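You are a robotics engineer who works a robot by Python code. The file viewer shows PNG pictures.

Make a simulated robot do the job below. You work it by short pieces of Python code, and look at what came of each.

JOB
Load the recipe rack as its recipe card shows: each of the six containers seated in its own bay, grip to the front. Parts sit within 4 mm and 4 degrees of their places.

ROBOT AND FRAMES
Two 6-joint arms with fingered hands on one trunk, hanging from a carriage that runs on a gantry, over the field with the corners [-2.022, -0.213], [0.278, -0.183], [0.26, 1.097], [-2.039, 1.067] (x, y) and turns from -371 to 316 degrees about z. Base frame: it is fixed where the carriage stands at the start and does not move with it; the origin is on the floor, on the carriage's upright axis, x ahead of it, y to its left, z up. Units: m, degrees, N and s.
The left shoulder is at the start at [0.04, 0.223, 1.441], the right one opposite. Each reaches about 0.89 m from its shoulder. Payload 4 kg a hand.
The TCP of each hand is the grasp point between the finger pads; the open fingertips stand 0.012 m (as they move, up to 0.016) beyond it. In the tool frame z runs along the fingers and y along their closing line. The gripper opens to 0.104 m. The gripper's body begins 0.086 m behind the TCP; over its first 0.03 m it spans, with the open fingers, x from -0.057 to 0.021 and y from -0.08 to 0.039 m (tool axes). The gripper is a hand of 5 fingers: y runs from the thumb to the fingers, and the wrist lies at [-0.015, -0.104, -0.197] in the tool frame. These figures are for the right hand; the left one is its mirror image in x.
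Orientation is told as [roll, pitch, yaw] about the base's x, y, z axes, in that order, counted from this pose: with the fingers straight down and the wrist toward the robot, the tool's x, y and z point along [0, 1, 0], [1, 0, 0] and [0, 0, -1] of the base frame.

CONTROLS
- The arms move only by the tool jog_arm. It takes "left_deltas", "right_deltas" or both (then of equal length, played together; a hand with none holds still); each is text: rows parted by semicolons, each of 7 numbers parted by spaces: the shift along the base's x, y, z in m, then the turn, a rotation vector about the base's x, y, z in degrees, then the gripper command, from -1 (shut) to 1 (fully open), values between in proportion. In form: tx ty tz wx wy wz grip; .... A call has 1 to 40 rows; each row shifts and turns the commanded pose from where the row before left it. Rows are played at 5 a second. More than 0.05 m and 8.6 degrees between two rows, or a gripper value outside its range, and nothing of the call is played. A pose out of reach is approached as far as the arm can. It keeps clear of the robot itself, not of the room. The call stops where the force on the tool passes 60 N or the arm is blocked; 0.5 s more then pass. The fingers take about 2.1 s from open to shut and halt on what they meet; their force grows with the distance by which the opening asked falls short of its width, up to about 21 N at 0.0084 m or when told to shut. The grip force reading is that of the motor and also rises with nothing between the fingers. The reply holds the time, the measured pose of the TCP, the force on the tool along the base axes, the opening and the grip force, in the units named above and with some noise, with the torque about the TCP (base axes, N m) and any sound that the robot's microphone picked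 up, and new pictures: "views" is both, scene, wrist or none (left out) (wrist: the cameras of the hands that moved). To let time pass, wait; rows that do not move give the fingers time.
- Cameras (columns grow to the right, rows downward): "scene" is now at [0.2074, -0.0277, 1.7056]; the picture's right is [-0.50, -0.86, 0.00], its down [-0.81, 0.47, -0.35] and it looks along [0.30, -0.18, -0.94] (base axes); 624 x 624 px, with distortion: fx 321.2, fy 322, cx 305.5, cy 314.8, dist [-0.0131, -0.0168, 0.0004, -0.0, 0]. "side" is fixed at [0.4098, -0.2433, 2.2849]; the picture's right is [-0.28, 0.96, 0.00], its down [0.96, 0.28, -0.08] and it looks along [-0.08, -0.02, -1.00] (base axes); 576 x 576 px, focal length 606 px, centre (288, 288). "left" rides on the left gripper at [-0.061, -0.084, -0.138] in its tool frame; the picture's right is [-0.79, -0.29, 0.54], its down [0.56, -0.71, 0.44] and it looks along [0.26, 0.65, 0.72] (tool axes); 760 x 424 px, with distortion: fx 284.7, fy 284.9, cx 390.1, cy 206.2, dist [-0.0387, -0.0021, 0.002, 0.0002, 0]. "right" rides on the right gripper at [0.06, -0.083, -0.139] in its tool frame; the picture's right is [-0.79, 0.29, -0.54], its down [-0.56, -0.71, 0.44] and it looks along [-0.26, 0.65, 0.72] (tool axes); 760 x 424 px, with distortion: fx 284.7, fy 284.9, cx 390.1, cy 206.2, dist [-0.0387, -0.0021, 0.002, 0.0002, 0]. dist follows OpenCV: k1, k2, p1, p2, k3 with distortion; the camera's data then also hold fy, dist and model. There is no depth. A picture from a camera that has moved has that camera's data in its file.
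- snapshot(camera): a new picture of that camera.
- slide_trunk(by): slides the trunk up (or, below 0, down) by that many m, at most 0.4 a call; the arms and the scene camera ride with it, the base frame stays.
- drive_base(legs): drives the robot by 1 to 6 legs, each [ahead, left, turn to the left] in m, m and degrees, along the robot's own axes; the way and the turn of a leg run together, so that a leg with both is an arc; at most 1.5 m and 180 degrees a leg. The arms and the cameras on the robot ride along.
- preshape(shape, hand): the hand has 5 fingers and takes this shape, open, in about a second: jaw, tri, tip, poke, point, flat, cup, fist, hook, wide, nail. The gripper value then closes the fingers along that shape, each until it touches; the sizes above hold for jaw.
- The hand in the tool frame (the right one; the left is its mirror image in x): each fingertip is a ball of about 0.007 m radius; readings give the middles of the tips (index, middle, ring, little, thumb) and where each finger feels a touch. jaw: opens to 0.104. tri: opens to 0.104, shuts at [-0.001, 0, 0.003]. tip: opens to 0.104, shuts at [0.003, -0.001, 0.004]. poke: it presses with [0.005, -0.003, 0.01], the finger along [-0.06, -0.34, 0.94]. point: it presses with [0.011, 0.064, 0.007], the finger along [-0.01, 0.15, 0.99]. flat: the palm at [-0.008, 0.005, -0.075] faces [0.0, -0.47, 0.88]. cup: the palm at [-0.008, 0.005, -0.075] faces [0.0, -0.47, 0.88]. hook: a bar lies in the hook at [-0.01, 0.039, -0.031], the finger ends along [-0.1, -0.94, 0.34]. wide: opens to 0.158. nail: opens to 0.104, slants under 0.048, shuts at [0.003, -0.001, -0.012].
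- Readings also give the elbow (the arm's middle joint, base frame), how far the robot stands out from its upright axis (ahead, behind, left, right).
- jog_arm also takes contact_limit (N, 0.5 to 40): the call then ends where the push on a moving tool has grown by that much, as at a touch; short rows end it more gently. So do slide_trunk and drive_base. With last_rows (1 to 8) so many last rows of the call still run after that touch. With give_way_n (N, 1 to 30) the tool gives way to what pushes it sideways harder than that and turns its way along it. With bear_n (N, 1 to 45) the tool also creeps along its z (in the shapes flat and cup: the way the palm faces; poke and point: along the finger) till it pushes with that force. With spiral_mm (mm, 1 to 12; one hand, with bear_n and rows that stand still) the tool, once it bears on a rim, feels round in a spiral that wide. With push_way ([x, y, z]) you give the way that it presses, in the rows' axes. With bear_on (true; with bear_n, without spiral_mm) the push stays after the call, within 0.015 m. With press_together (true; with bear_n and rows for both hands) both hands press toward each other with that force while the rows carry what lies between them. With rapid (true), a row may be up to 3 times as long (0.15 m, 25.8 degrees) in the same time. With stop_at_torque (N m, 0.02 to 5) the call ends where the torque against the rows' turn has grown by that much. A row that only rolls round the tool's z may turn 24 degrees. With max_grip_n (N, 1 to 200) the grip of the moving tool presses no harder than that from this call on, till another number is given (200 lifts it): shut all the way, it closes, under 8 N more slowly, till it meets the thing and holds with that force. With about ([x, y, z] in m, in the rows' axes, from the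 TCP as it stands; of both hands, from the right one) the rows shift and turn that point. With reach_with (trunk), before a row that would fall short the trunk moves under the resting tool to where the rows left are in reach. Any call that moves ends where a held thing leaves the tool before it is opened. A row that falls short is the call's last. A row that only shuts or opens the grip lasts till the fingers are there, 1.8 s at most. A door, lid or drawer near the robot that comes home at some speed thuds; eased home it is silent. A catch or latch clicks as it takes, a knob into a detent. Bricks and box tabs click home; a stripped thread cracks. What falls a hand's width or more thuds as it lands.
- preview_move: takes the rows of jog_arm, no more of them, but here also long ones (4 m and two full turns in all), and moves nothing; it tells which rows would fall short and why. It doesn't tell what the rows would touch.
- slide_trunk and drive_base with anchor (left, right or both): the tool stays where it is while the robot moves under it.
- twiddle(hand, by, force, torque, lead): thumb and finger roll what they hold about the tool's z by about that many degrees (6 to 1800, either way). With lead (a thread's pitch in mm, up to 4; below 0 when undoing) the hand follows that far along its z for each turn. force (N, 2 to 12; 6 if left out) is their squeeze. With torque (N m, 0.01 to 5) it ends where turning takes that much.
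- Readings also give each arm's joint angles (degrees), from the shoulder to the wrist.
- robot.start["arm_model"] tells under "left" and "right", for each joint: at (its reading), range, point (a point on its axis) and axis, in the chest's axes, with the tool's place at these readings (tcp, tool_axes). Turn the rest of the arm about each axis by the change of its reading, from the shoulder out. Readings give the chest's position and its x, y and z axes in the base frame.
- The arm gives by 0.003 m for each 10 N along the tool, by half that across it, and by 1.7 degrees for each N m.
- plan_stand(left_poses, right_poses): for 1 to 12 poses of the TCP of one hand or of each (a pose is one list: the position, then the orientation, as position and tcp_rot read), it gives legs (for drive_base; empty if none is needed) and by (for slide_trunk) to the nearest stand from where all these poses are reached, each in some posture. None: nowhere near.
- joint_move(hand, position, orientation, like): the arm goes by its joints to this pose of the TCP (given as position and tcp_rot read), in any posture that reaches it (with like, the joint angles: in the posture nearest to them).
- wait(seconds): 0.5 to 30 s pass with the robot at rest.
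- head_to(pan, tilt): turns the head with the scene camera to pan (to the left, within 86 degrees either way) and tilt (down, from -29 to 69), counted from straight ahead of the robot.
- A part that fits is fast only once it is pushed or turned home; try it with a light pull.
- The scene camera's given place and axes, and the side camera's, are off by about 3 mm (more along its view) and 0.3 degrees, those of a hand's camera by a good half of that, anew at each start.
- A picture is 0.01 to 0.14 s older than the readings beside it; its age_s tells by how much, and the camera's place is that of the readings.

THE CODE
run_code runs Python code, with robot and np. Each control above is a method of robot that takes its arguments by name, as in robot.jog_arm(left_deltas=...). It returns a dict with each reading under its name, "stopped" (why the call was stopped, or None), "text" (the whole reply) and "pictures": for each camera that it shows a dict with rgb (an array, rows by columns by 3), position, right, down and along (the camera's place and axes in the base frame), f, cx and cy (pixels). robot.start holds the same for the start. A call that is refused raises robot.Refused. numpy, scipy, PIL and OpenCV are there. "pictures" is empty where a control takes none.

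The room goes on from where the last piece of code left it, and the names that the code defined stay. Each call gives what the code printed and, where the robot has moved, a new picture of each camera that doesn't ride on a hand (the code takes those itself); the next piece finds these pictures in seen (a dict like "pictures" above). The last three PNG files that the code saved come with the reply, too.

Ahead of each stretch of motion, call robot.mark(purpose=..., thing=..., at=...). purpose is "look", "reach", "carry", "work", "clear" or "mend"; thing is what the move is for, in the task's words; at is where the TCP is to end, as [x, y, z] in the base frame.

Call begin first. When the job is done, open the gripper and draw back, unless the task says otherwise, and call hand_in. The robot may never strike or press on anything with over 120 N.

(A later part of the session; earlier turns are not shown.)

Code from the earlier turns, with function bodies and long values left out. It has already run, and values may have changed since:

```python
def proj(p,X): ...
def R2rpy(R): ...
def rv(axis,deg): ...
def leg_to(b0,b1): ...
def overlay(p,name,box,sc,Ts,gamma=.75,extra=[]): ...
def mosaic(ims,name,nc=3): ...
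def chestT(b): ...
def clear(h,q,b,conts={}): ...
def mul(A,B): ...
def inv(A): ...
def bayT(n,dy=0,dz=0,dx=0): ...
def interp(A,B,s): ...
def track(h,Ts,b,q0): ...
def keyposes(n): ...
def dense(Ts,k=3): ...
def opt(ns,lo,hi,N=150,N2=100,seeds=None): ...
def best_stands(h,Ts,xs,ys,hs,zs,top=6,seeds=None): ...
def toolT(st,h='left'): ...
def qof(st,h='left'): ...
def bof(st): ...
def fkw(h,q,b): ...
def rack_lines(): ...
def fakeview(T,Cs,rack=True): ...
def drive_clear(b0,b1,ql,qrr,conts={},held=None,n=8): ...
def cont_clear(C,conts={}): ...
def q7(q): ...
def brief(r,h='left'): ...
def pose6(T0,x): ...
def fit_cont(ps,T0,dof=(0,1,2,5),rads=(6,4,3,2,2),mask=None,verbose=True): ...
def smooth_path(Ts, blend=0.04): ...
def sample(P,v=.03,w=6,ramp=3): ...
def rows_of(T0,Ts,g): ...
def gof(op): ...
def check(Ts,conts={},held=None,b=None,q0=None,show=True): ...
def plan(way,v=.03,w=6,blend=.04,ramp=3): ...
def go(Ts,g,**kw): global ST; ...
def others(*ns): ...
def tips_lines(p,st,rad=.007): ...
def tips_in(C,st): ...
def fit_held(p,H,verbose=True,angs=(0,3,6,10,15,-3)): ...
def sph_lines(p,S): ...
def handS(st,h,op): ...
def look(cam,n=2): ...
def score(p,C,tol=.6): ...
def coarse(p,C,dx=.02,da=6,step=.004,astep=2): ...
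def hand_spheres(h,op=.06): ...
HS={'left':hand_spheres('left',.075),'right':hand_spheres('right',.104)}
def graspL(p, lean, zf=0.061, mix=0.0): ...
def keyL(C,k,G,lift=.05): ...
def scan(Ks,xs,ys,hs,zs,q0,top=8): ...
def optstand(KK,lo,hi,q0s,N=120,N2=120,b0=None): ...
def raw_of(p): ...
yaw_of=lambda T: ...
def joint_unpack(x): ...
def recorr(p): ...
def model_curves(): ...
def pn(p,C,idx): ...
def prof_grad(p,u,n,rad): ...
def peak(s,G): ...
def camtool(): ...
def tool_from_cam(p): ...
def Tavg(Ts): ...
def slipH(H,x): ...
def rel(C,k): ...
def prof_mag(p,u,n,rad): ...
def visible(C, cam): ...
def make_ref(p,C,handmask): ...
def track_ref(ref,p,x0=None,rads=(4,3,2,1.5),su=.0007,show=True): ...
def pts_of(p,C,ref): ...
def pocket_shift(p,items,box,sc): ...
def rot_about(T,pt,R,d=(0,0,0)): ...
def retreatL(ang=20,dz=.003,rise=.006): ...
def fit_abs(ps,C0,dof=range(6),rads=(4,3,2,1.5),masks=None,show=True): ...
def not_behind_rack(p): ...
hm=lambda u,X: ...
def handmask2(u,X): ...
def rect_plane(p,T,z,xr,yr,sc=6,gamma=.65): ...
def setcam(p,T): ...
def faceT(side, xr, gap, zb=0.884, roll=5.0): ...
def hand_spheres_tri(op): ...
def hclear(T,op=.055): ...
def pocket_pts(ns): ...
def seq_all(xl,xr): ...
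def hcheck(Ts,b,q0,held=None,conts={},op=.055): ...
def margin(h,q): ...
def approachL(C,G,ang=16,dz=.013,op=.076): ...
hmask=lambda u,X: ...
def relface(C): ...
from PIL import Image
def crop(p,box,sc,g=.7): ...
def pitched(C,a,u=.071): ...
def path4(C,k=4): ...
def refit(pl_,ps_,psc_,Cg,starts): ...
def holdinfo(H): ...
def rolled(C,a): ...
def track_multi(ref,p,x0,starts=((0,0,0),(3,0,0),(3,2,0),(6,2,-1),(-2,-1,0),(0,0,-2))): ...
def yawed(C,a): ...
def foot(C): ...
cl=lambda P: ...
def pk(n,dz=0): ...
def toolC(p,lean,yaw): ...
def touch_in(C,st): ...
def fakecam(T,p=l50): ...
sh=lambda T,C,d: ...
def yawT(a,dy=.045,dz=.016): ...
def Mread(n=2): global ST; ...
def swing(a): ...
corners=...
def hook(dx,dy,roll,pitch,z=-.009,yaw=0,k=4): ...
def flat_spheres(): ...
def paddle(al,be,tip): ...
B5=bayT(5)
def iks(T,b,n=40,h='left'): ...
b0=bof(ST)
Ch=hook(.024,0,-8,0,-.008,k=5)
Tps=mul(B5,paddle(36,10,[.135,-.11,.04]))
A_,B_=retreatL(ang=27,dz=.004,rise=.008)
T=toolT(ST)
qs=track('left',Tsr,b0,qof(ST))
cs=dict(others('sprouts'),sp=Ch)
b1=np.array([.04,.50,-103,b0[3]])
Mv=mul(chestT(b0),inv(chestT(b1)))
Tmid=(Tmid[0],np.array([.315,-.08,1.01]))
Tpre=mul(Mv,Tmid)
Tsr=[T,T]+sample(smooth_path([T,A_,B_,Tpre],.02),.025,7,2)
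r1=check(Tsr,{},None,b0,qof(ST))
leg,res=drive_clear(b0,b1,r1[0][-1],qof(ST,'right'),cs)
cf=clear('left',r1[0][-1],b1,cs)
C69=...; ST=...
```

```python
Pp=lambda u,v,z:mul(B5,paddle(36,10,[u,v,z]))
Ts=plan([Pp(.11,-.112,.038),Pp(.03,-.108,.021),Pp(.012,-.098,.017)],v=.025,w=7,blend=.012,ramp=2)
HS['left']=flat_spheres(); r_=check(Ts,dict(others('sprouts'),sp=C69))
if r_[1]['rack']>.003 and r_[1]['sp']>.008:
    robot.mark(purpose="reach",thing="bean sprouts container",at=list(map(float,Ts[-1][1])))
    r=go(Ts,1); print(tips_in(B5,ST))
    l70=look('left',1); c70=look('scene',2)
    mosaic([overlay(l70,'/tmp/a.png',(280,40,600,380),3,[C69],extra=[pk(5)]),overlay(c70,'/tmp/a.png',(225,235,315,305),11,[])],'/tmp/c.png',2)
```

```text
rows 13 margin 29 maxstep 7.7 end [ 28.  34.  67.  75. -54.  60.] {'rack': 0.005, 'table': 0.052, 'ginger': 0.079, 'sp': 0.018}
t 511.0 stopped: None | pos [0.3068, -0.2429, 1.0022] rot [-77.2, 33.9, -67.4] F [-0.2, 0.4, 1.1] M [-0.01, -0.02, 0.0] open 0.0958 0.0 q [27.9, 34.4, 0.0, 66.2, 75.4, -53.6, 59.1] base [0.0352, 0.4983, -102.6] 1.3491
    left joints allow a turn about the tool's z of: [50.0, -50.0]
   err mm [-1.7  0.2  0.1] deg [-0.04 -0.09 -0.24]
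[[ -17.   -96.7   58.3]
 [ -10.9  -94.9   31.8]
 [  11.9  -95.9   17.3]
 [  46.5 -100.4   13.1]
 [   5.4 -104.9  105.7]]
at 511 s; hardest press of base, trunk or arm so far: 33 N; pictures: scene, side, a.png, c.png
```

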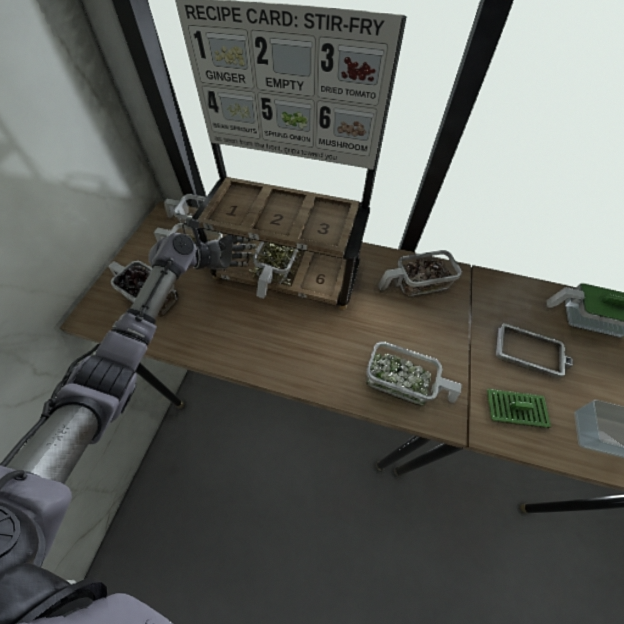

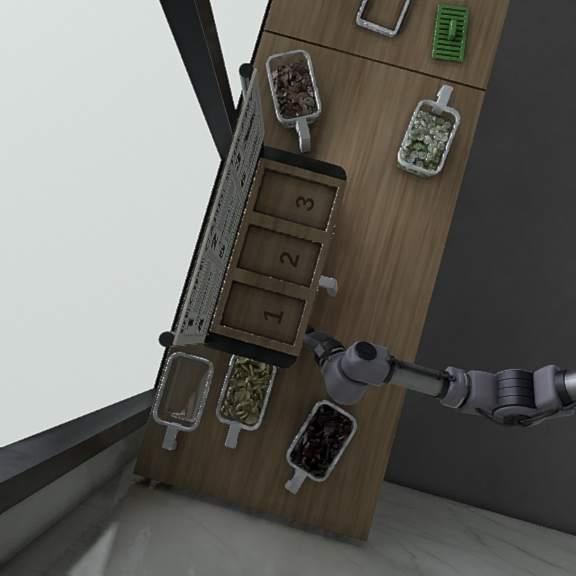

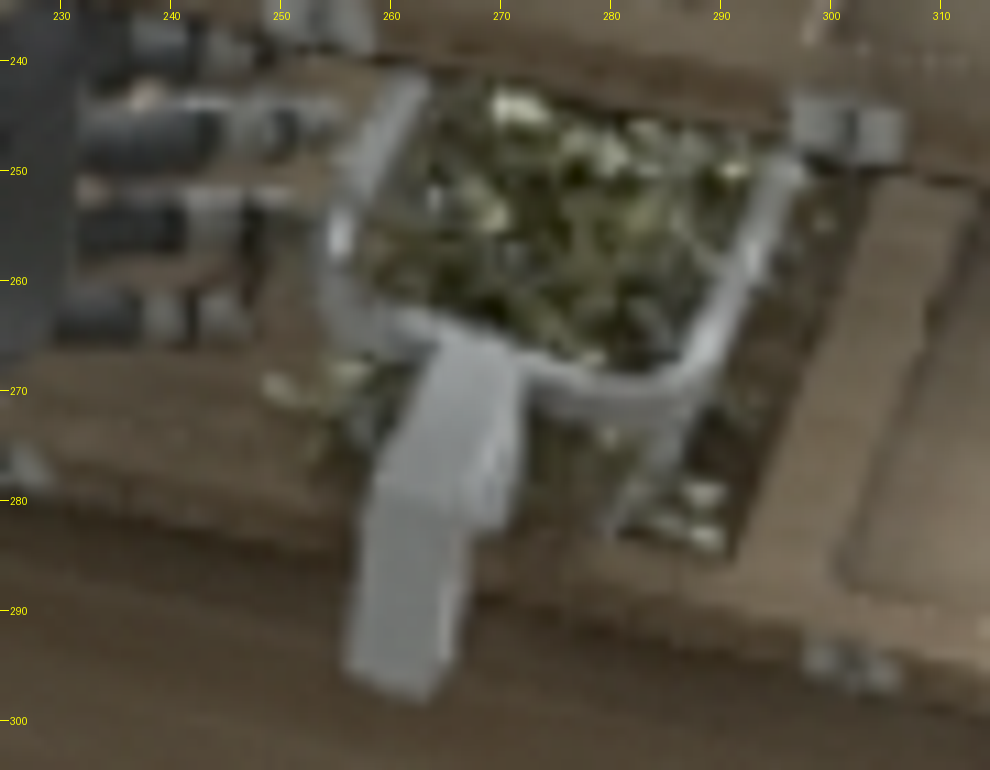

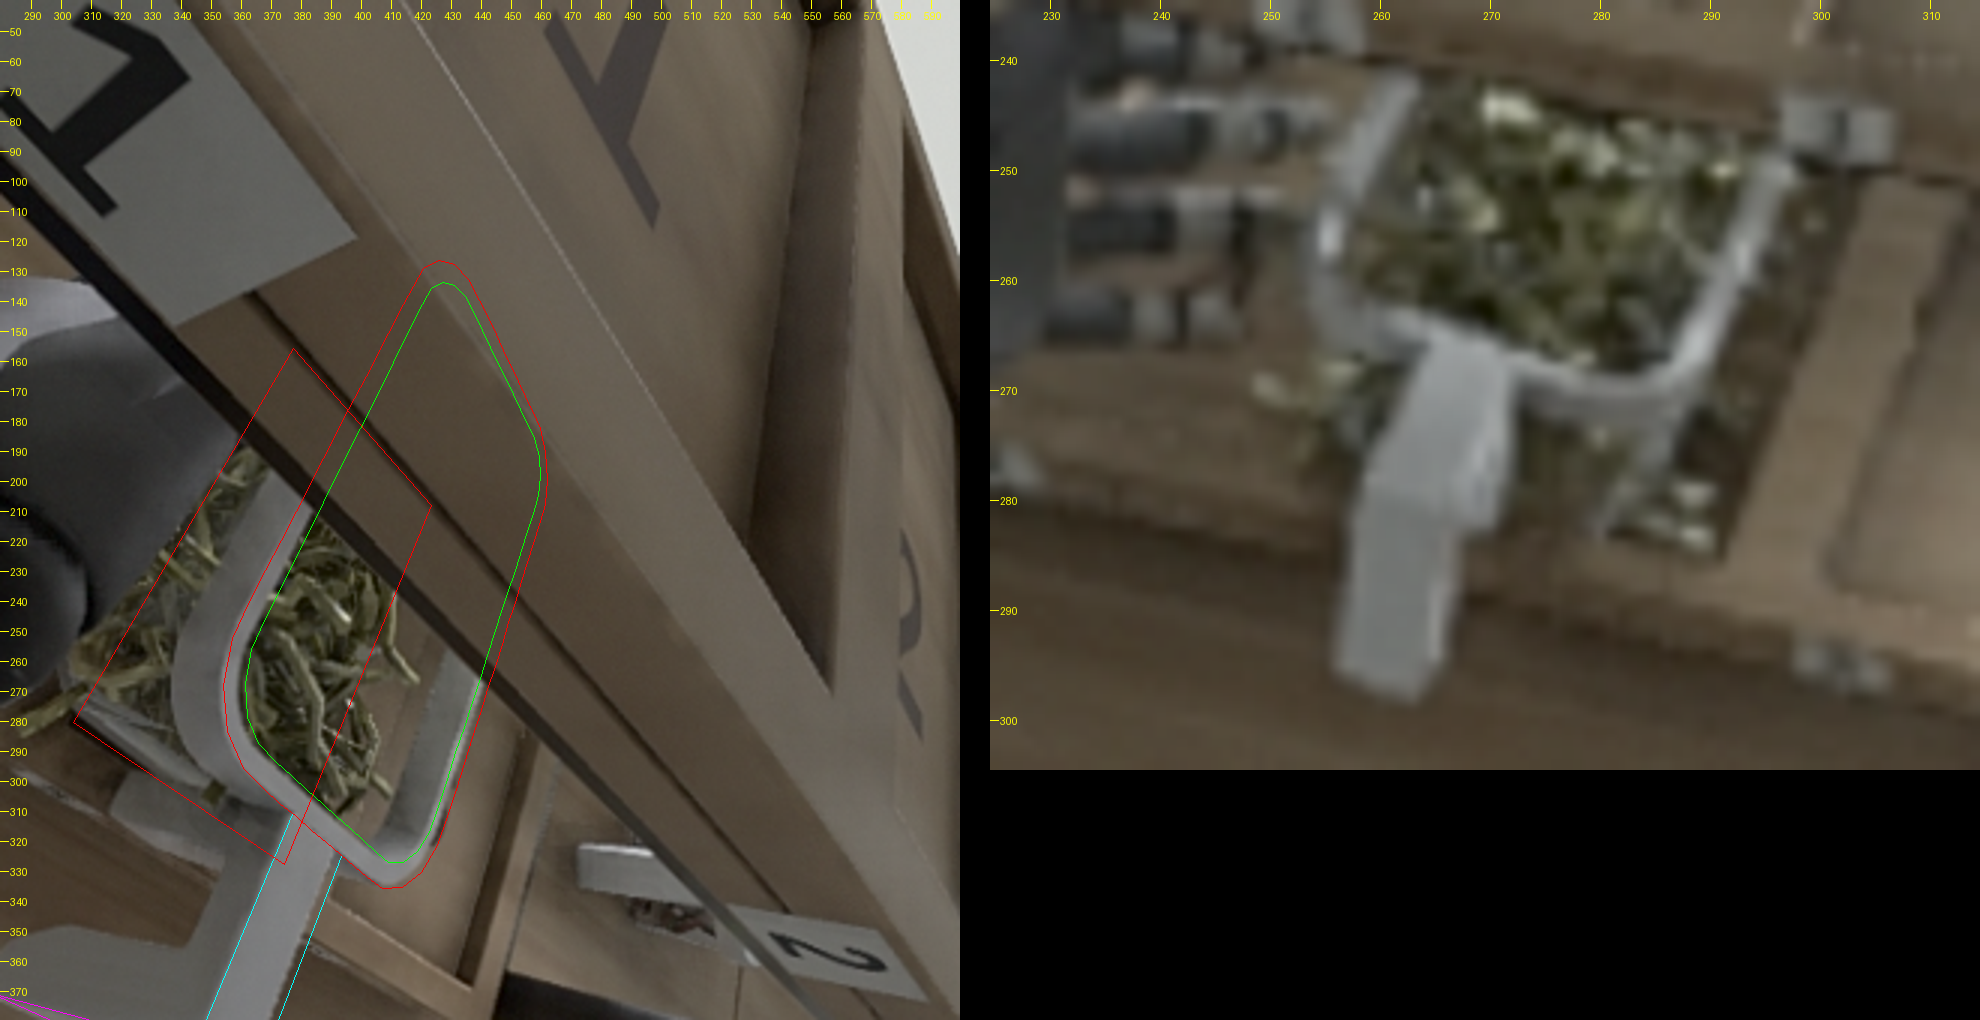

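```python
def Pt(u,v,z,t):
    T=Pp(u,v,z); return rot_about(T,B5[0]@[u,v,z]+B5[1],rv(B5[0][:,0],t))
Ts=plan([Pt(.016,-.080,.015,12),Pt(.016,-.07,.014,16)],v=.006,w=4,blend=.004,ramp=1)+[Pt(.016,v,.014-(v+.07)*.06,16) for v in np.arange(-.067,-.0379,.003)]
HS['left']=flat_spheres(); r_=check(Ts,others('sprouts'))
S=flat_spheres()
for T in (Ts[4],Ts[-1]): print((((S[[14,29,44,59,65],:3]@T[0].T+T[1]-B5[1])@B5[0])*1000).round().tolist())
if r_[1]['rack']>.001:
    robot.mark(purpose="work",thing="bean sprouts container",at=list(map(float,Ts[-1][1])))
    r=go(Ts+[Ts[-1]]*3,1,contact_limit=22); print(tips_in(B5,ST),touch_in(B5,ST))
    l71=look('left',1); c71=look('scene',2); s71=look('side',1)
    mosaic([overlay(l71,'/tmp/a.png',(260,140,520,400),3.5,[bayT(5,0,-.009)],extra=[pk(5)]),overlay(c71,'/tmp/a.png',(225,235,315,305),11,[bayT(5,0,-.009)])],'/tmp/c.png',2)
```

```text
rows 16 margin 41 maxstep 4.4 end [ 27.  33.  63.  92. -51.  56.] {'rack': -0.001, 'table': 0.046, 'tomato': 0.068}
[[-13.0, -85.0, 55.0], [-7.0, -76.0, 29.0], [16.0, -74.0, 14.0], [50.0, -77.0, 8.0], [9.0, -105.0, 98.0]]
[[-13.0, -52.0, 52.0], [-7.0, -43.0, 27.0], [16.0, -40.0, 12.0], [50.0, -43.0, 6.0], [9.0, -73.0, 95.0]]
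at 511 s; hardest press of base, trunk or arm so far: 33 N; pictures: none, as the robot has not moved
```

```python
Ts=plan([Pt(.016,-.080,.0185,12),Pt(.016,-.07,.018,16)],v=.006,w=4,blend=.004,ramp=1)+[Pt(.016,v,.018-(v+.07)*.06,16) for v in np.arange(-.067,-.0379,.003)]
HS['left']=flat_spheres(); r_=check(Ts,others('sprouts'))
if r_[1]['rack']>.001:
    robot.mark(purpose="work",thing="bean sprouts container",at=list(map(float,Ts[-1][1])))
    r=go(Ts+[Ts[-1]]*3,1,contact_limit=22); print(tips_in(B5,ST),touch_in(B5,ST))
    l71=look('left',1); c71=look('scene',2); s71=look('side',1)
    mosaic([overlay(l71,'/tmp/a.png',(260,140,520,400),3.5,[bayT(5,0,-.009)],extra=[pk(5)]),overlay(c71,'/tmp/a.png',(225,235,315,305),11,[bayT(5,0,-.009)])],'/tmp/c.png',2)
```

```text
rows 16 margin 41 maxstep 4.4 end [ 27.  33.  64.  91. -51.  57.] {'rack': 0.003, 'table': 0.05, 'tomato': 0.071}
t 515.3 stopped: None | pos [0.2792, -0.241, 1.0113] rot [-95.2, 38.4, -77.3] F [5.1, -0.4, 0.0] M [-0.08, -0.42, 0.17] open 0.0958 0.1 q [27.0, 33.2, 0.0, 63.8, 90.8, -50.2, 57.3] base [0.0353, 0.4983, -102.6] 1.3497
    left_mean force: [5.0, 0.29, 0.8]
    left_touch: [-, -, [0.0368, 0.096, -0.0192], [0.0596, 0.074, -0.0285], -]
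    right_mean force: [0.21, 0.06, 0.18]
    left joints allow a turn about the tool's z of: [50.0, -40.0]
   err mm [ 5.1 -1.4 -1.6] deg [ 0.08 -0.9   0.54]
[[-14.  -58.6  54.5]
 [ -8.  -49.9  29.4]
 [ 14.6 -46.2  13.9]
 [ 49.7 -48.    9.8]
 [  8.5 -78.6  98.2]] [None, None, [15.5, -41.8, 14.6], [48.1, -42.3, 9.8], None]
at 518 s; hardest press of base, trunk or arm so far: 33 N; pictures: scene, side, a.png, c.png
```

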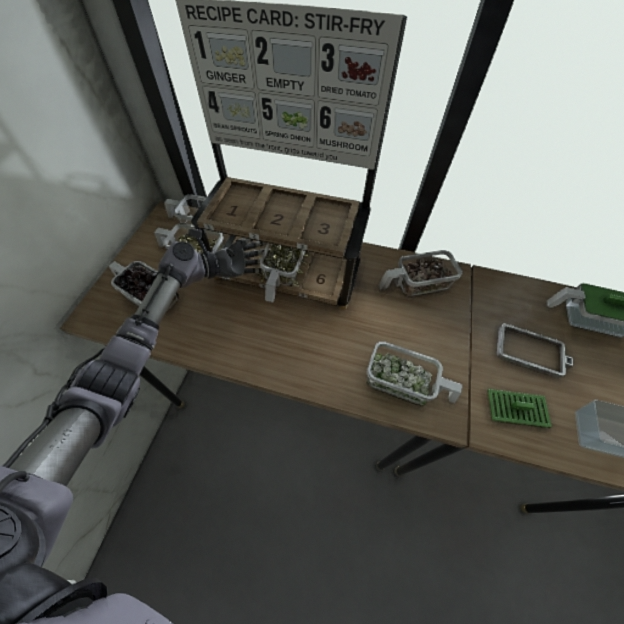

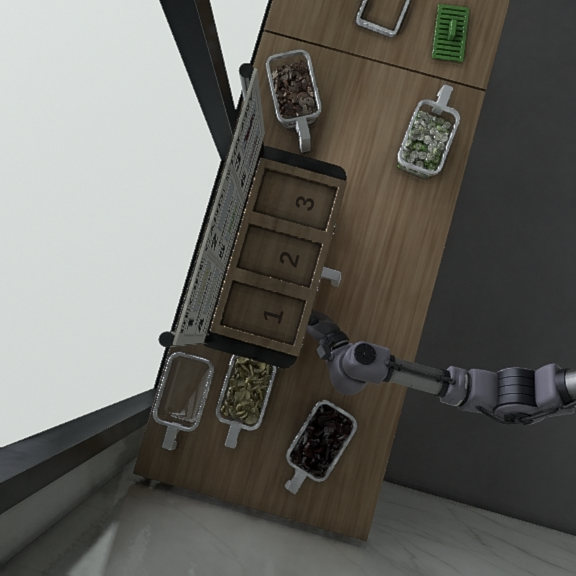

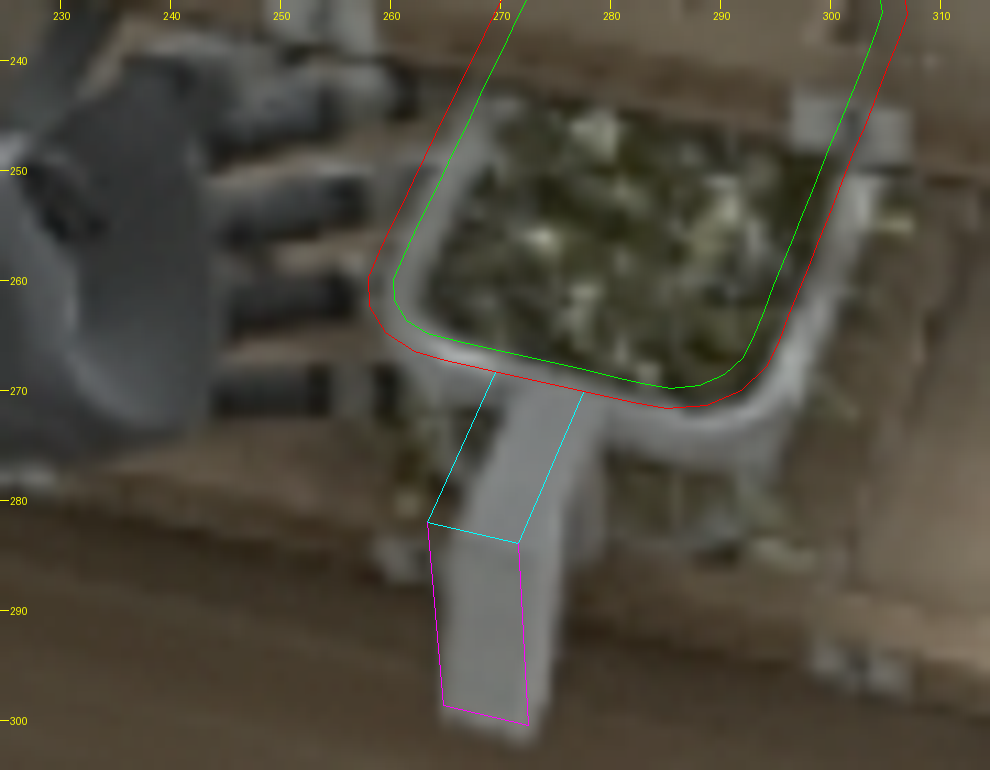

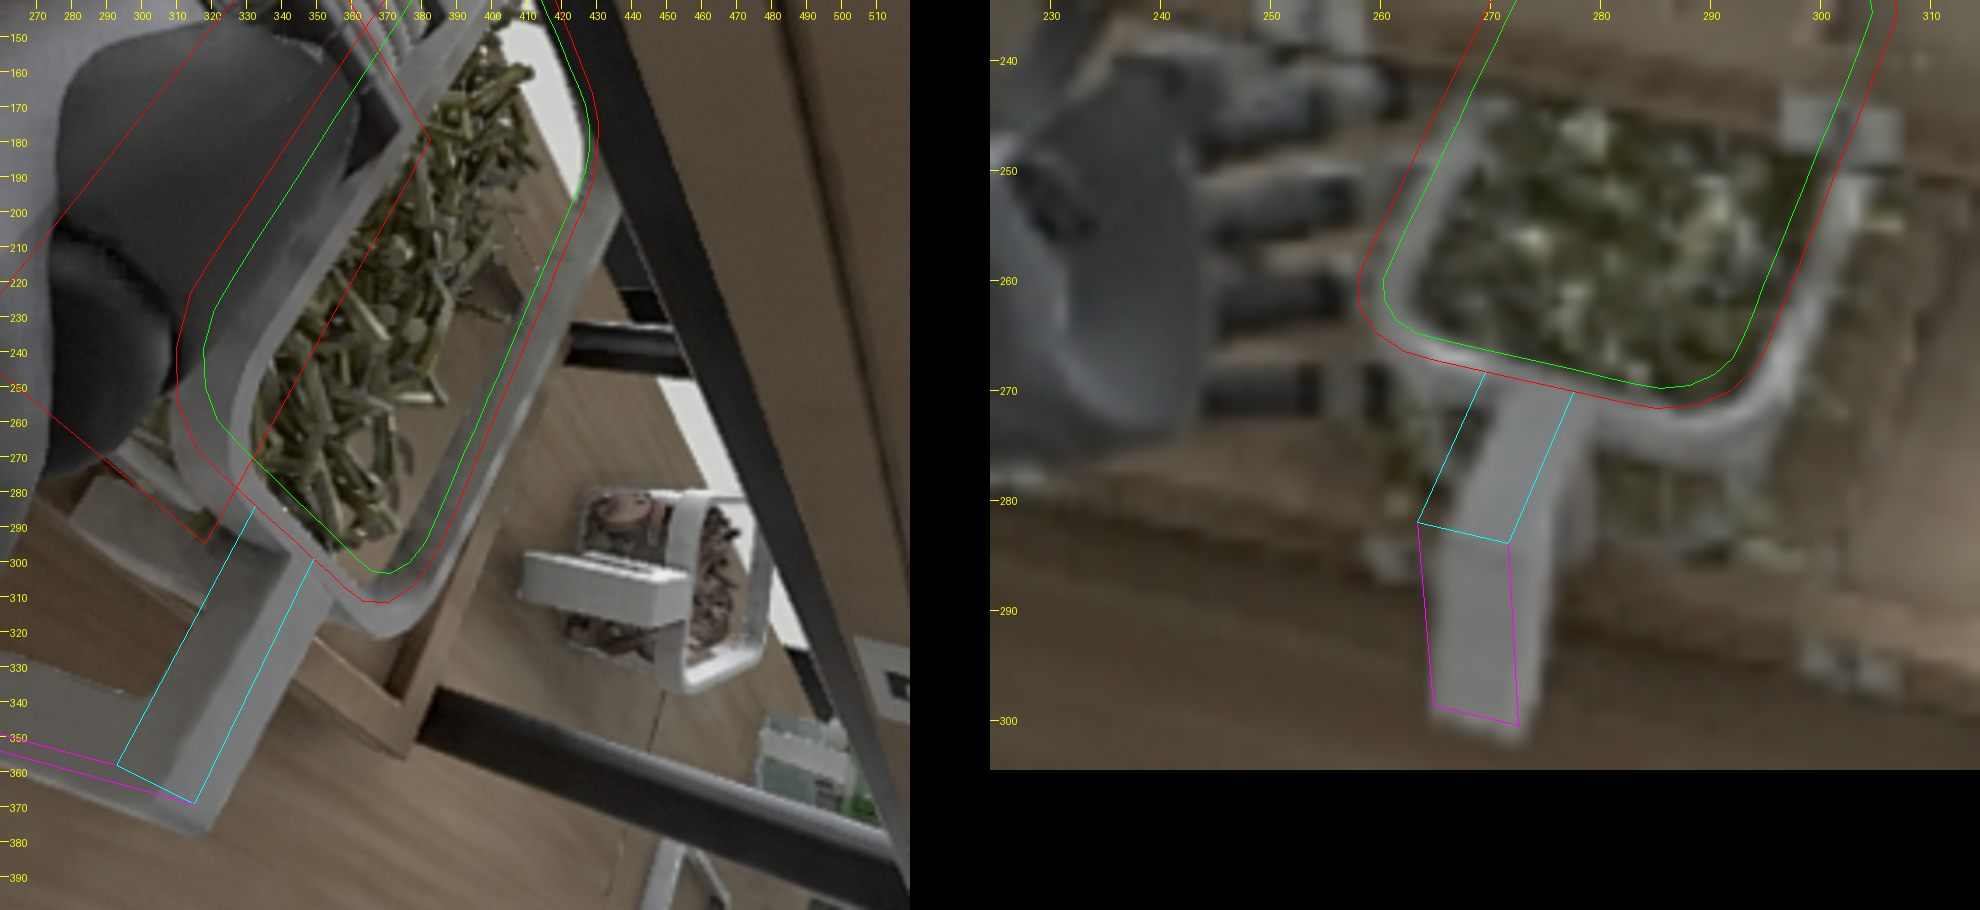

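```python
import inspect, time
pl=look('left',2); ps=look('side',2); psc=look('scene',2)
c=B5[1]
def boxat(p,P,w,h):
    u=proj(p,np.array([P]))[0]; return (int(u[0]-w/2),int(u[1]-h/2),int(u[0]+w/2),int(u[1]+h/2))
Image.fromarray(pl['rgb']).resize((1520,848),Image.LANCZOS).save('l.png')
mosaic([crop(psc,boxat(psc,c+[0,0,.03],130,130),6),crop(ps,boxat(ps,c+[0,0,.03],130,130),6)],'m.png',2)
Image.fromarray(psc['rgb']).resize((1248,1248),Image.LANCZOS).save('sc.png')
print(ST['text'])
```

```text
t: 515.3
left_position: [0.2792, -0.241, 1.0113]
left_tcp_rot: [-95.2, 38.4, -77.3]
left_contact_force: [5.1, -0.4, 0.0]
left_mean force: [5.0, 0.29, 0.8]
left_wrist_torque: [-0.08, -0.42, 0.17]
left_opening: 0.0958
left_grip_force: 0.1
left_shape: flat
left_fingertips: [[-0.0153, 0.0965, -0.0249], [0.0097, 0.1061, -0.0198], [0.0359, 0.0978, -0.0233], [0.0593, 0.0737, -0.0344], [-0.0405, 0.0554, -0.0469]]
left_touch: [-, -, [0.0368, 0.096, -0.0192], [0.0596, 0.074, -0.0285], -]
left_joint angles: [27.0, 33.2, 0.0, 63.8, 90.8, -50.2, 57.3]
left_elbow: [0.3951, 0.2167, 1.1076]
right_position: [-0.4876, 0.1693, 1.3896]
right_tcp_rot: [-0.3, 0.0, -103.0]
right_contact_force: [0.6, 1.2, 0.6]
right_mean force: [0.21, 0.06, 0.18]
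right_wrist_torque: [-0.02, -0.02, -0.01]
right_opening: 0.1037
right_grip_force: 0.0
right_shape: jaw
right_fingertips: [[0.011, 0.0577, 0.0027], [-0.01, 0.0592, 0.0038], [-0.0311, 0.0594, -0.0001], [-0.0548, 0.0549, -0.0179], [0.0003, -0.0594, 0.0013]]
right_joint angles: [14.3, 130.1, 0.0, 117.9, 115.6, -51.9, 27.3]
right_elbow: [-0.4388, 0.5944, 1.5744]
left joints allow a turn about the tool's z of: [50.0, -40.0]
trunk travel left (down, up): [-0.523, 0.277]
robot x, y, heading: [0.0353, 0.4983, -102.6]
stands out: [0.743, 0.094, 0.591, 0.565]
chest position: [0.0396, 0.5, 1.3497]
chest axes: [[-0.2226, -0.9749, 0.0], [0.9749, -0.2226, 0.0008], [-0.0008, 0.0001, 1.0]]
head pan, tilt: [30.0, 58.0]
hardest press of base, trunk or arm so far: 33 N
stops so far: 1
at 525 s; hardest press of base, trunk or arm so far: 33 N; pictures: l.png, m.png, sc.png
```

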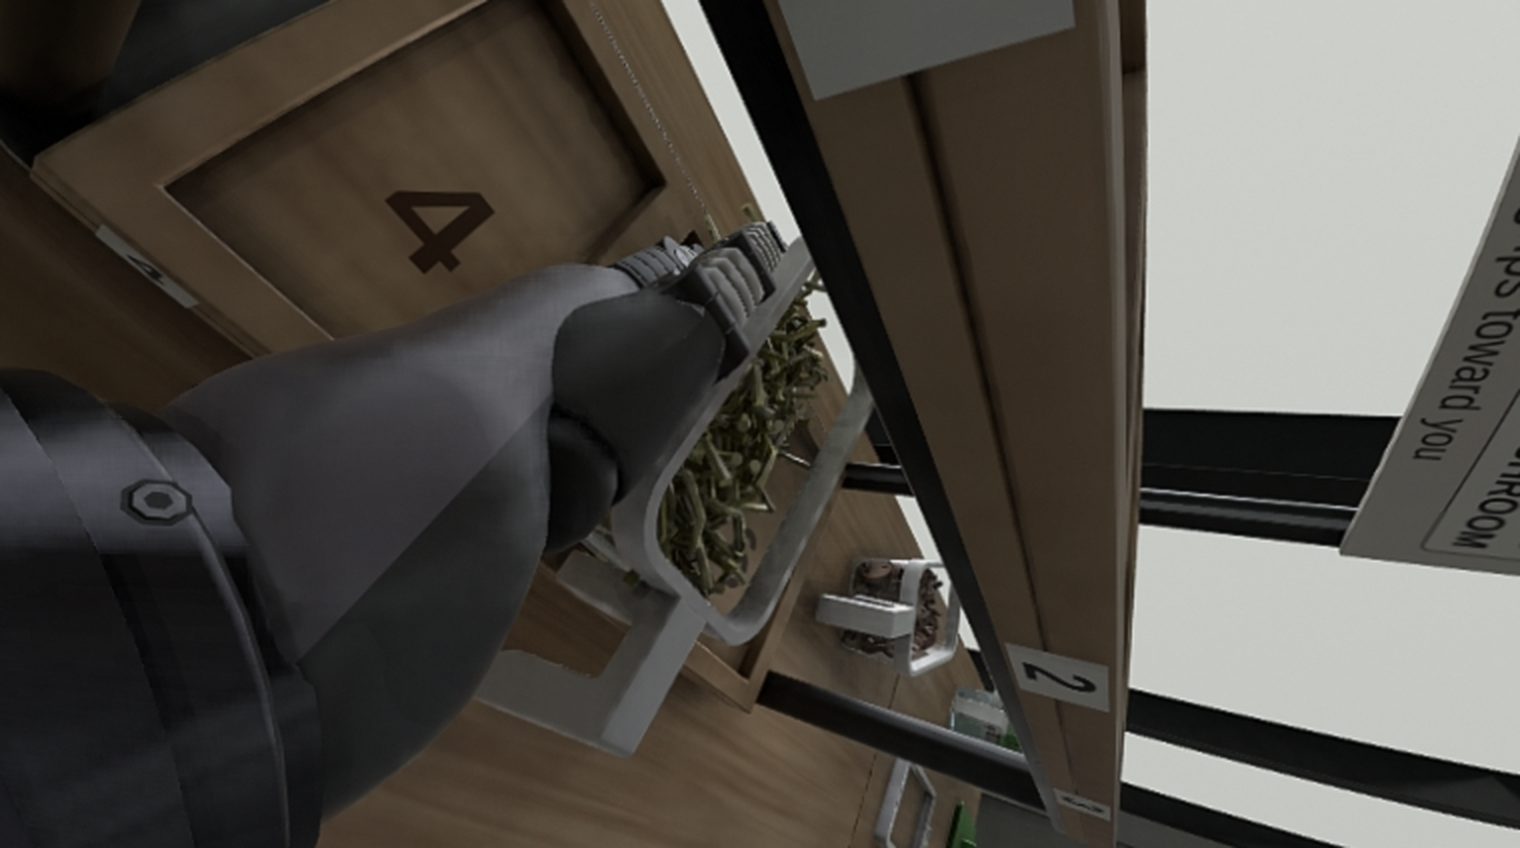

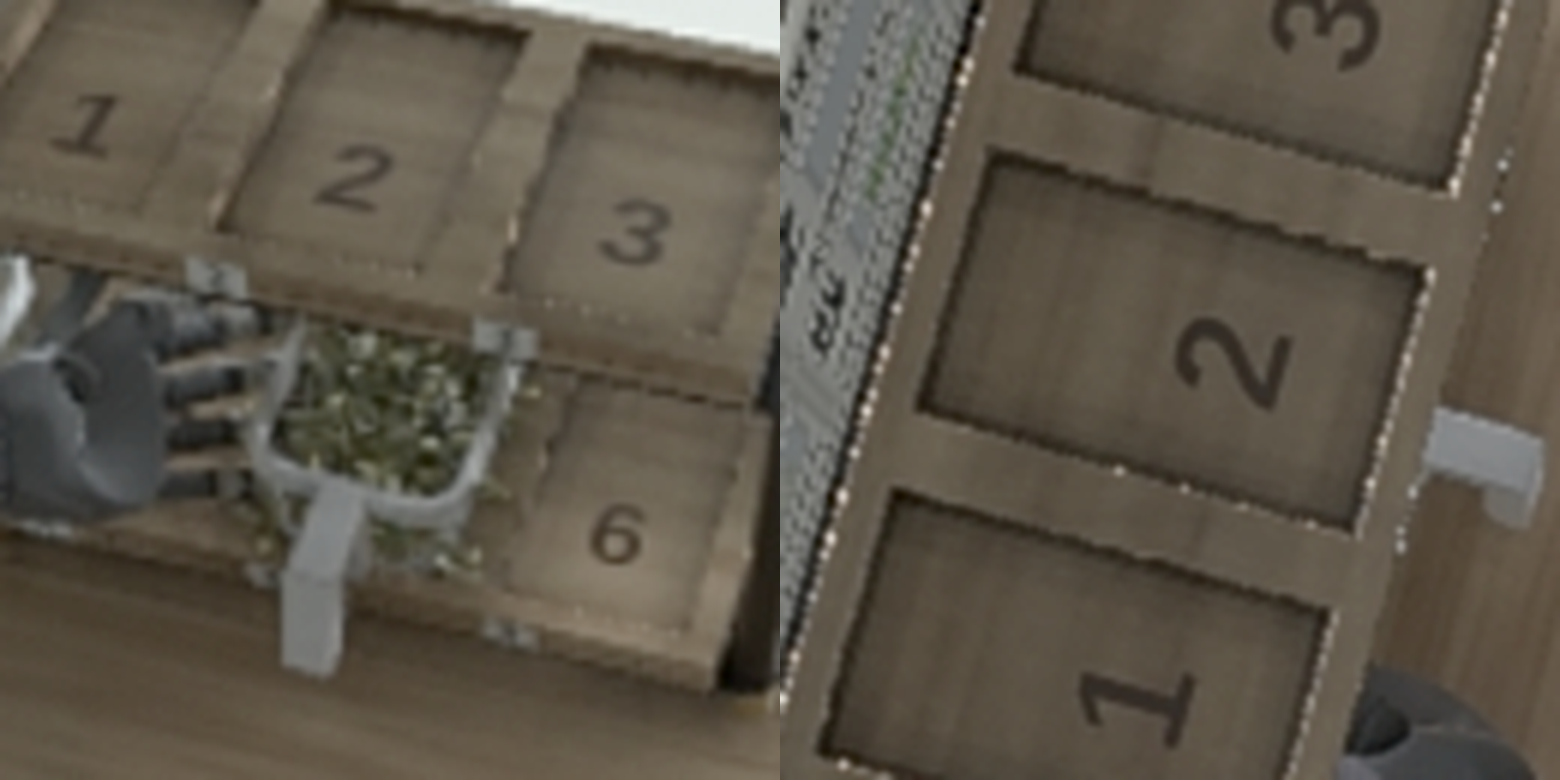

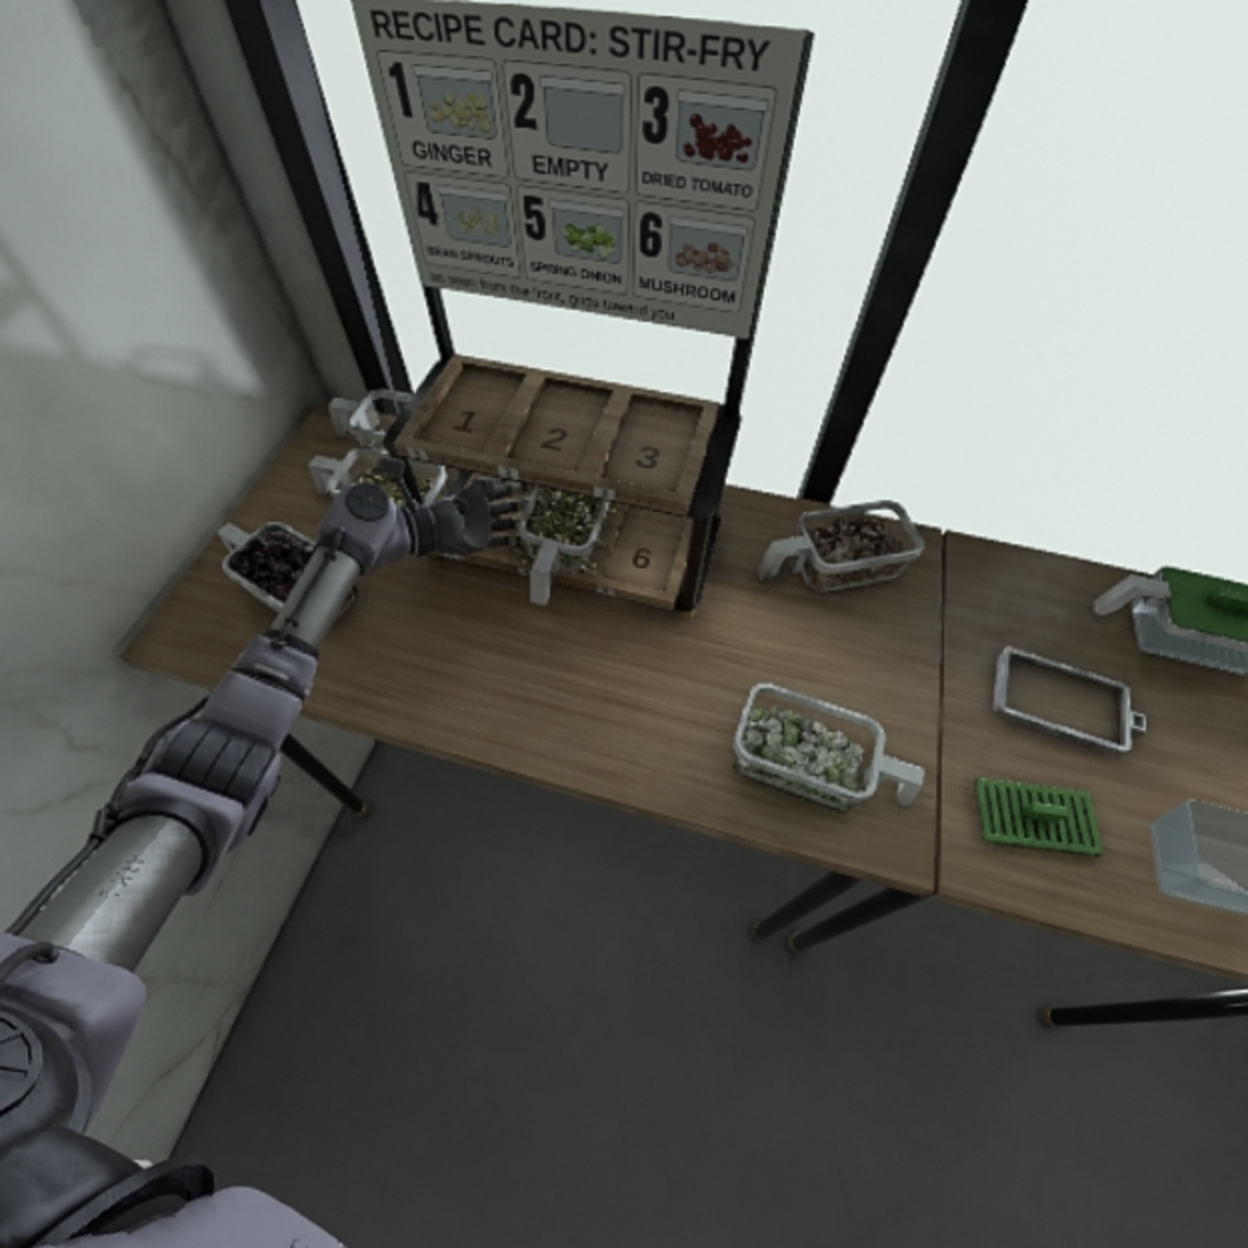

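```python
res=[]
for roll in (-8,-4,0):
  for dx in (0,-.002):
    C0=hook(dx,0,roll,0,k=5)
    C=fit_abs([pl,psc,ps],C0,rads=(6,4,3,2,1.5),masks=[None,not_behind_rack(psc),not_behind_rack(ps)])
    rel(C,5); print(corners(C,5)); res.append(C)
overlay(pl,'l.png',(220,80,480,400),4,[res[2]])
overlay(psc,'m.png',boxat(psc,c+[0,0,.03],90,90),12,[res[2]],extra=[pk(5)])
```

```text
abs fit inliers 288 of 398 pos [ 0.2619 -0.3019  0.9086] rpy [-5.72  1.68 89.62]
vs bay 5 : out 1.8  right 2.4  up 1.6 mm; roll -5.72 pitch 1.68 yaw -1.17
[[68.5, 39.9, -4.2], [-63.4, 42.6, -0.3], [67.1, -37.7, 3.5], [-64.8, -35.0, 7.4]]
abs fit inliers 285 of 413 pos [ 0.2631 -0.3019  0.9096] rpy [-6.57  1.78 90.1 ]
vs bay 5 : out 1.9  right 1.2  up 2.6 mm; roll -6.57 pitch 1.78 yaw -0.69
[[68.2, 39.1, -3.9], [-63.8, 40.7, 0.2], [67.5, -38.4, 5.0], [-64.4, -36.8, 9.1]]
abs fit inliers 280 of 410 pos [ 0.2645 -0.3002  0.8987] rpy [-5.56 -1.83 91.05]
vs bay 5 : out 3.5  right -0.2  up -8.3 mm; roll -5.56 pitch -1.83 yaw 0.26
[[69.4, 38.9, -9.9], [-62.5, 38.3, -14.1], [69.5, -38.7, -2.4], [-62.4, -39.3, -6.6]]
abs fit inliers 242 of 395 pos [ 0.2576 -0.2999  0.8983] rpy [-2.82 -3.03 89.04]
vs bay 5 : out 3.9  right 6.7  up -8.7 mm; roll -2.82 pitch -3.03 yaw -1.75
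[[71.0, 43.6, -7.1], [-60.7, 47.6, -14.1], [68.5, -34.3, -3.3], [-63.3, -30.2, -10.2]]
abs fit inliers 228 of 355 pos [ 0.2669 -0.3006  0.8953] rpy [-1.08  0.57 92.91]
vs bay 5 : out 3.1  right -2.7  up -11.7 mm; roll -1.08 pitch 0.57 yaw 2.12
[[67.6, 38.7, -13.1], [-64.3, 33.9, -11.7], [70.5, -39.2, -11.6], [-61.4, -44.1, -10.3]]
abs fit inliers 274 of 430 pos [ 0.2633 -0.3005  0.8968] rpy [-3.32 -2.27 92.02]
vs bay 5 : out 3.2  right 0.9  up -10.2 mm; roll -3.32 pitch -2.27 yaw 1.23
[[68.4, 41.3, -9.9], [-63.4, 38.4, -15.1], [69.9, -36.6, -5.4], [-61.9, -39.4, -10.6]]
at 525 s; hardest press of base, trunk or arm so far: 33 N; pictures: l.png, m.png
```

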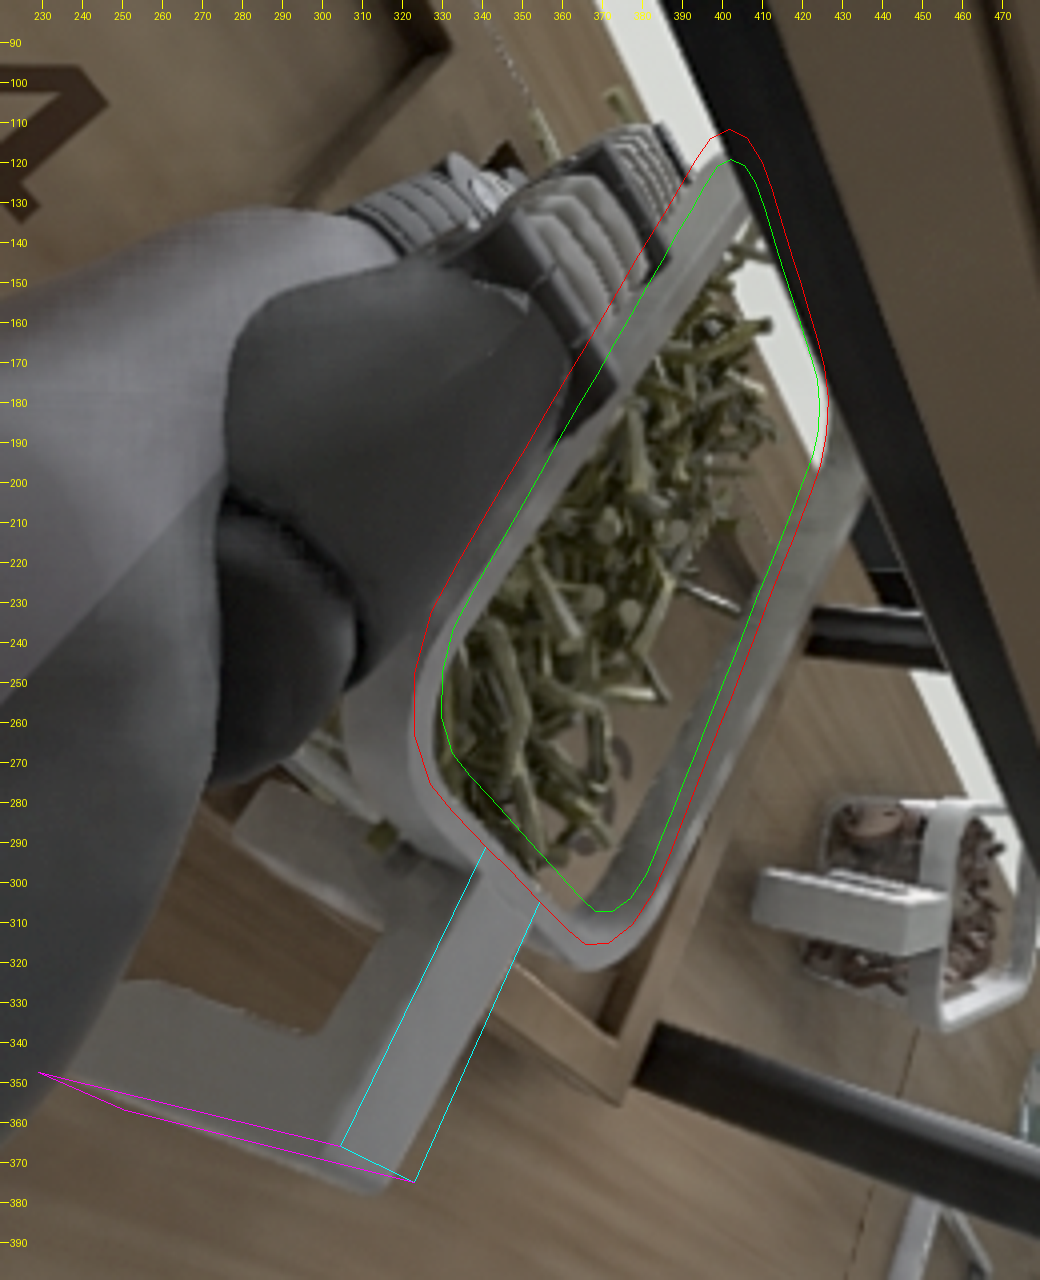

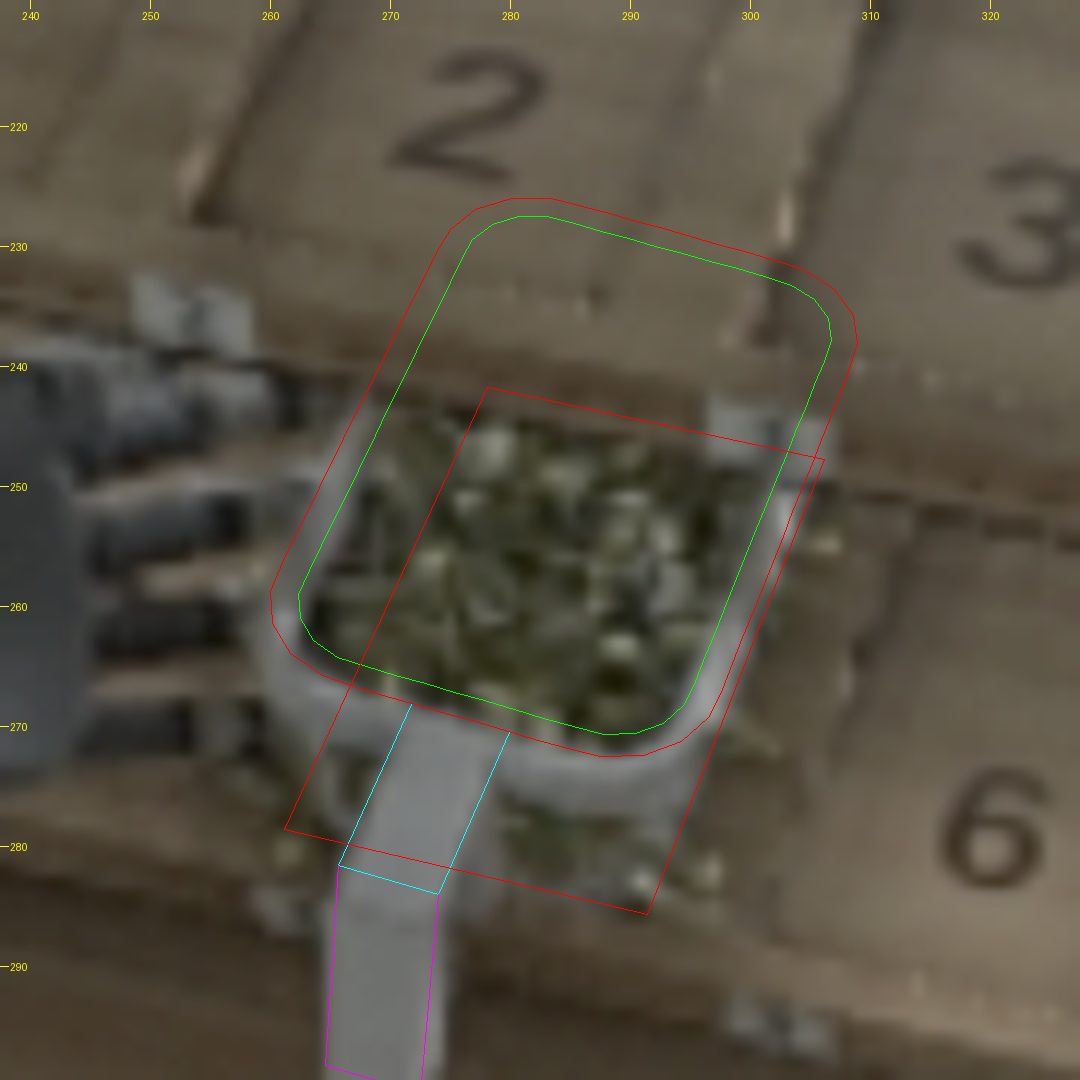

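```python
C=fit_abs([pl,psc,ps],res[0],rads=(4,3,2,1.5),masks=[None,not_behind_rack(psc),not_behind_rack(ps)]); rel(C,5); print(corners(C,5)); Cn=C
print(tips_in(C,ST))
overlay(pl,'l.png',(220,80,480,400),4,[C])
overlay(psc,'m.png',boxat(psc,c+[0,0,.03],90,90),12,[C],extra=[pk(5),foot(C)])
overlay(ps,'s.png',boxat(ps,c+[0,.1,.03],60,60),12,[C])
```

```text
abs fit inliers 418 of 554 pos [ 0.2626 -0.3021  0.9078] rpy [-5.86  3.73 89.83]
vs bay 5 : out 1.7  right 1.7  up 0.8 mm; roll -5.86 pitch 3.73 yaw -0.96
[[67.9, 39.4, -7.5], [-63.8, 41.6, 1.1], [67.1, -38.2, 0.5], [-64.6, -36.0, 9.1]]
[[-18.1 -65.7  46.2]
 [-10.6 -54.3  22.6]
 [ 12.9 -48.9   9. ]
 [ 48.2 -49.8   7.1]
 [  1.8 -89.8  89. ]]
at 525 s; hardest press of base, trunk or arm so far: 33 N; pictures: l.png, m.png, s.png
```

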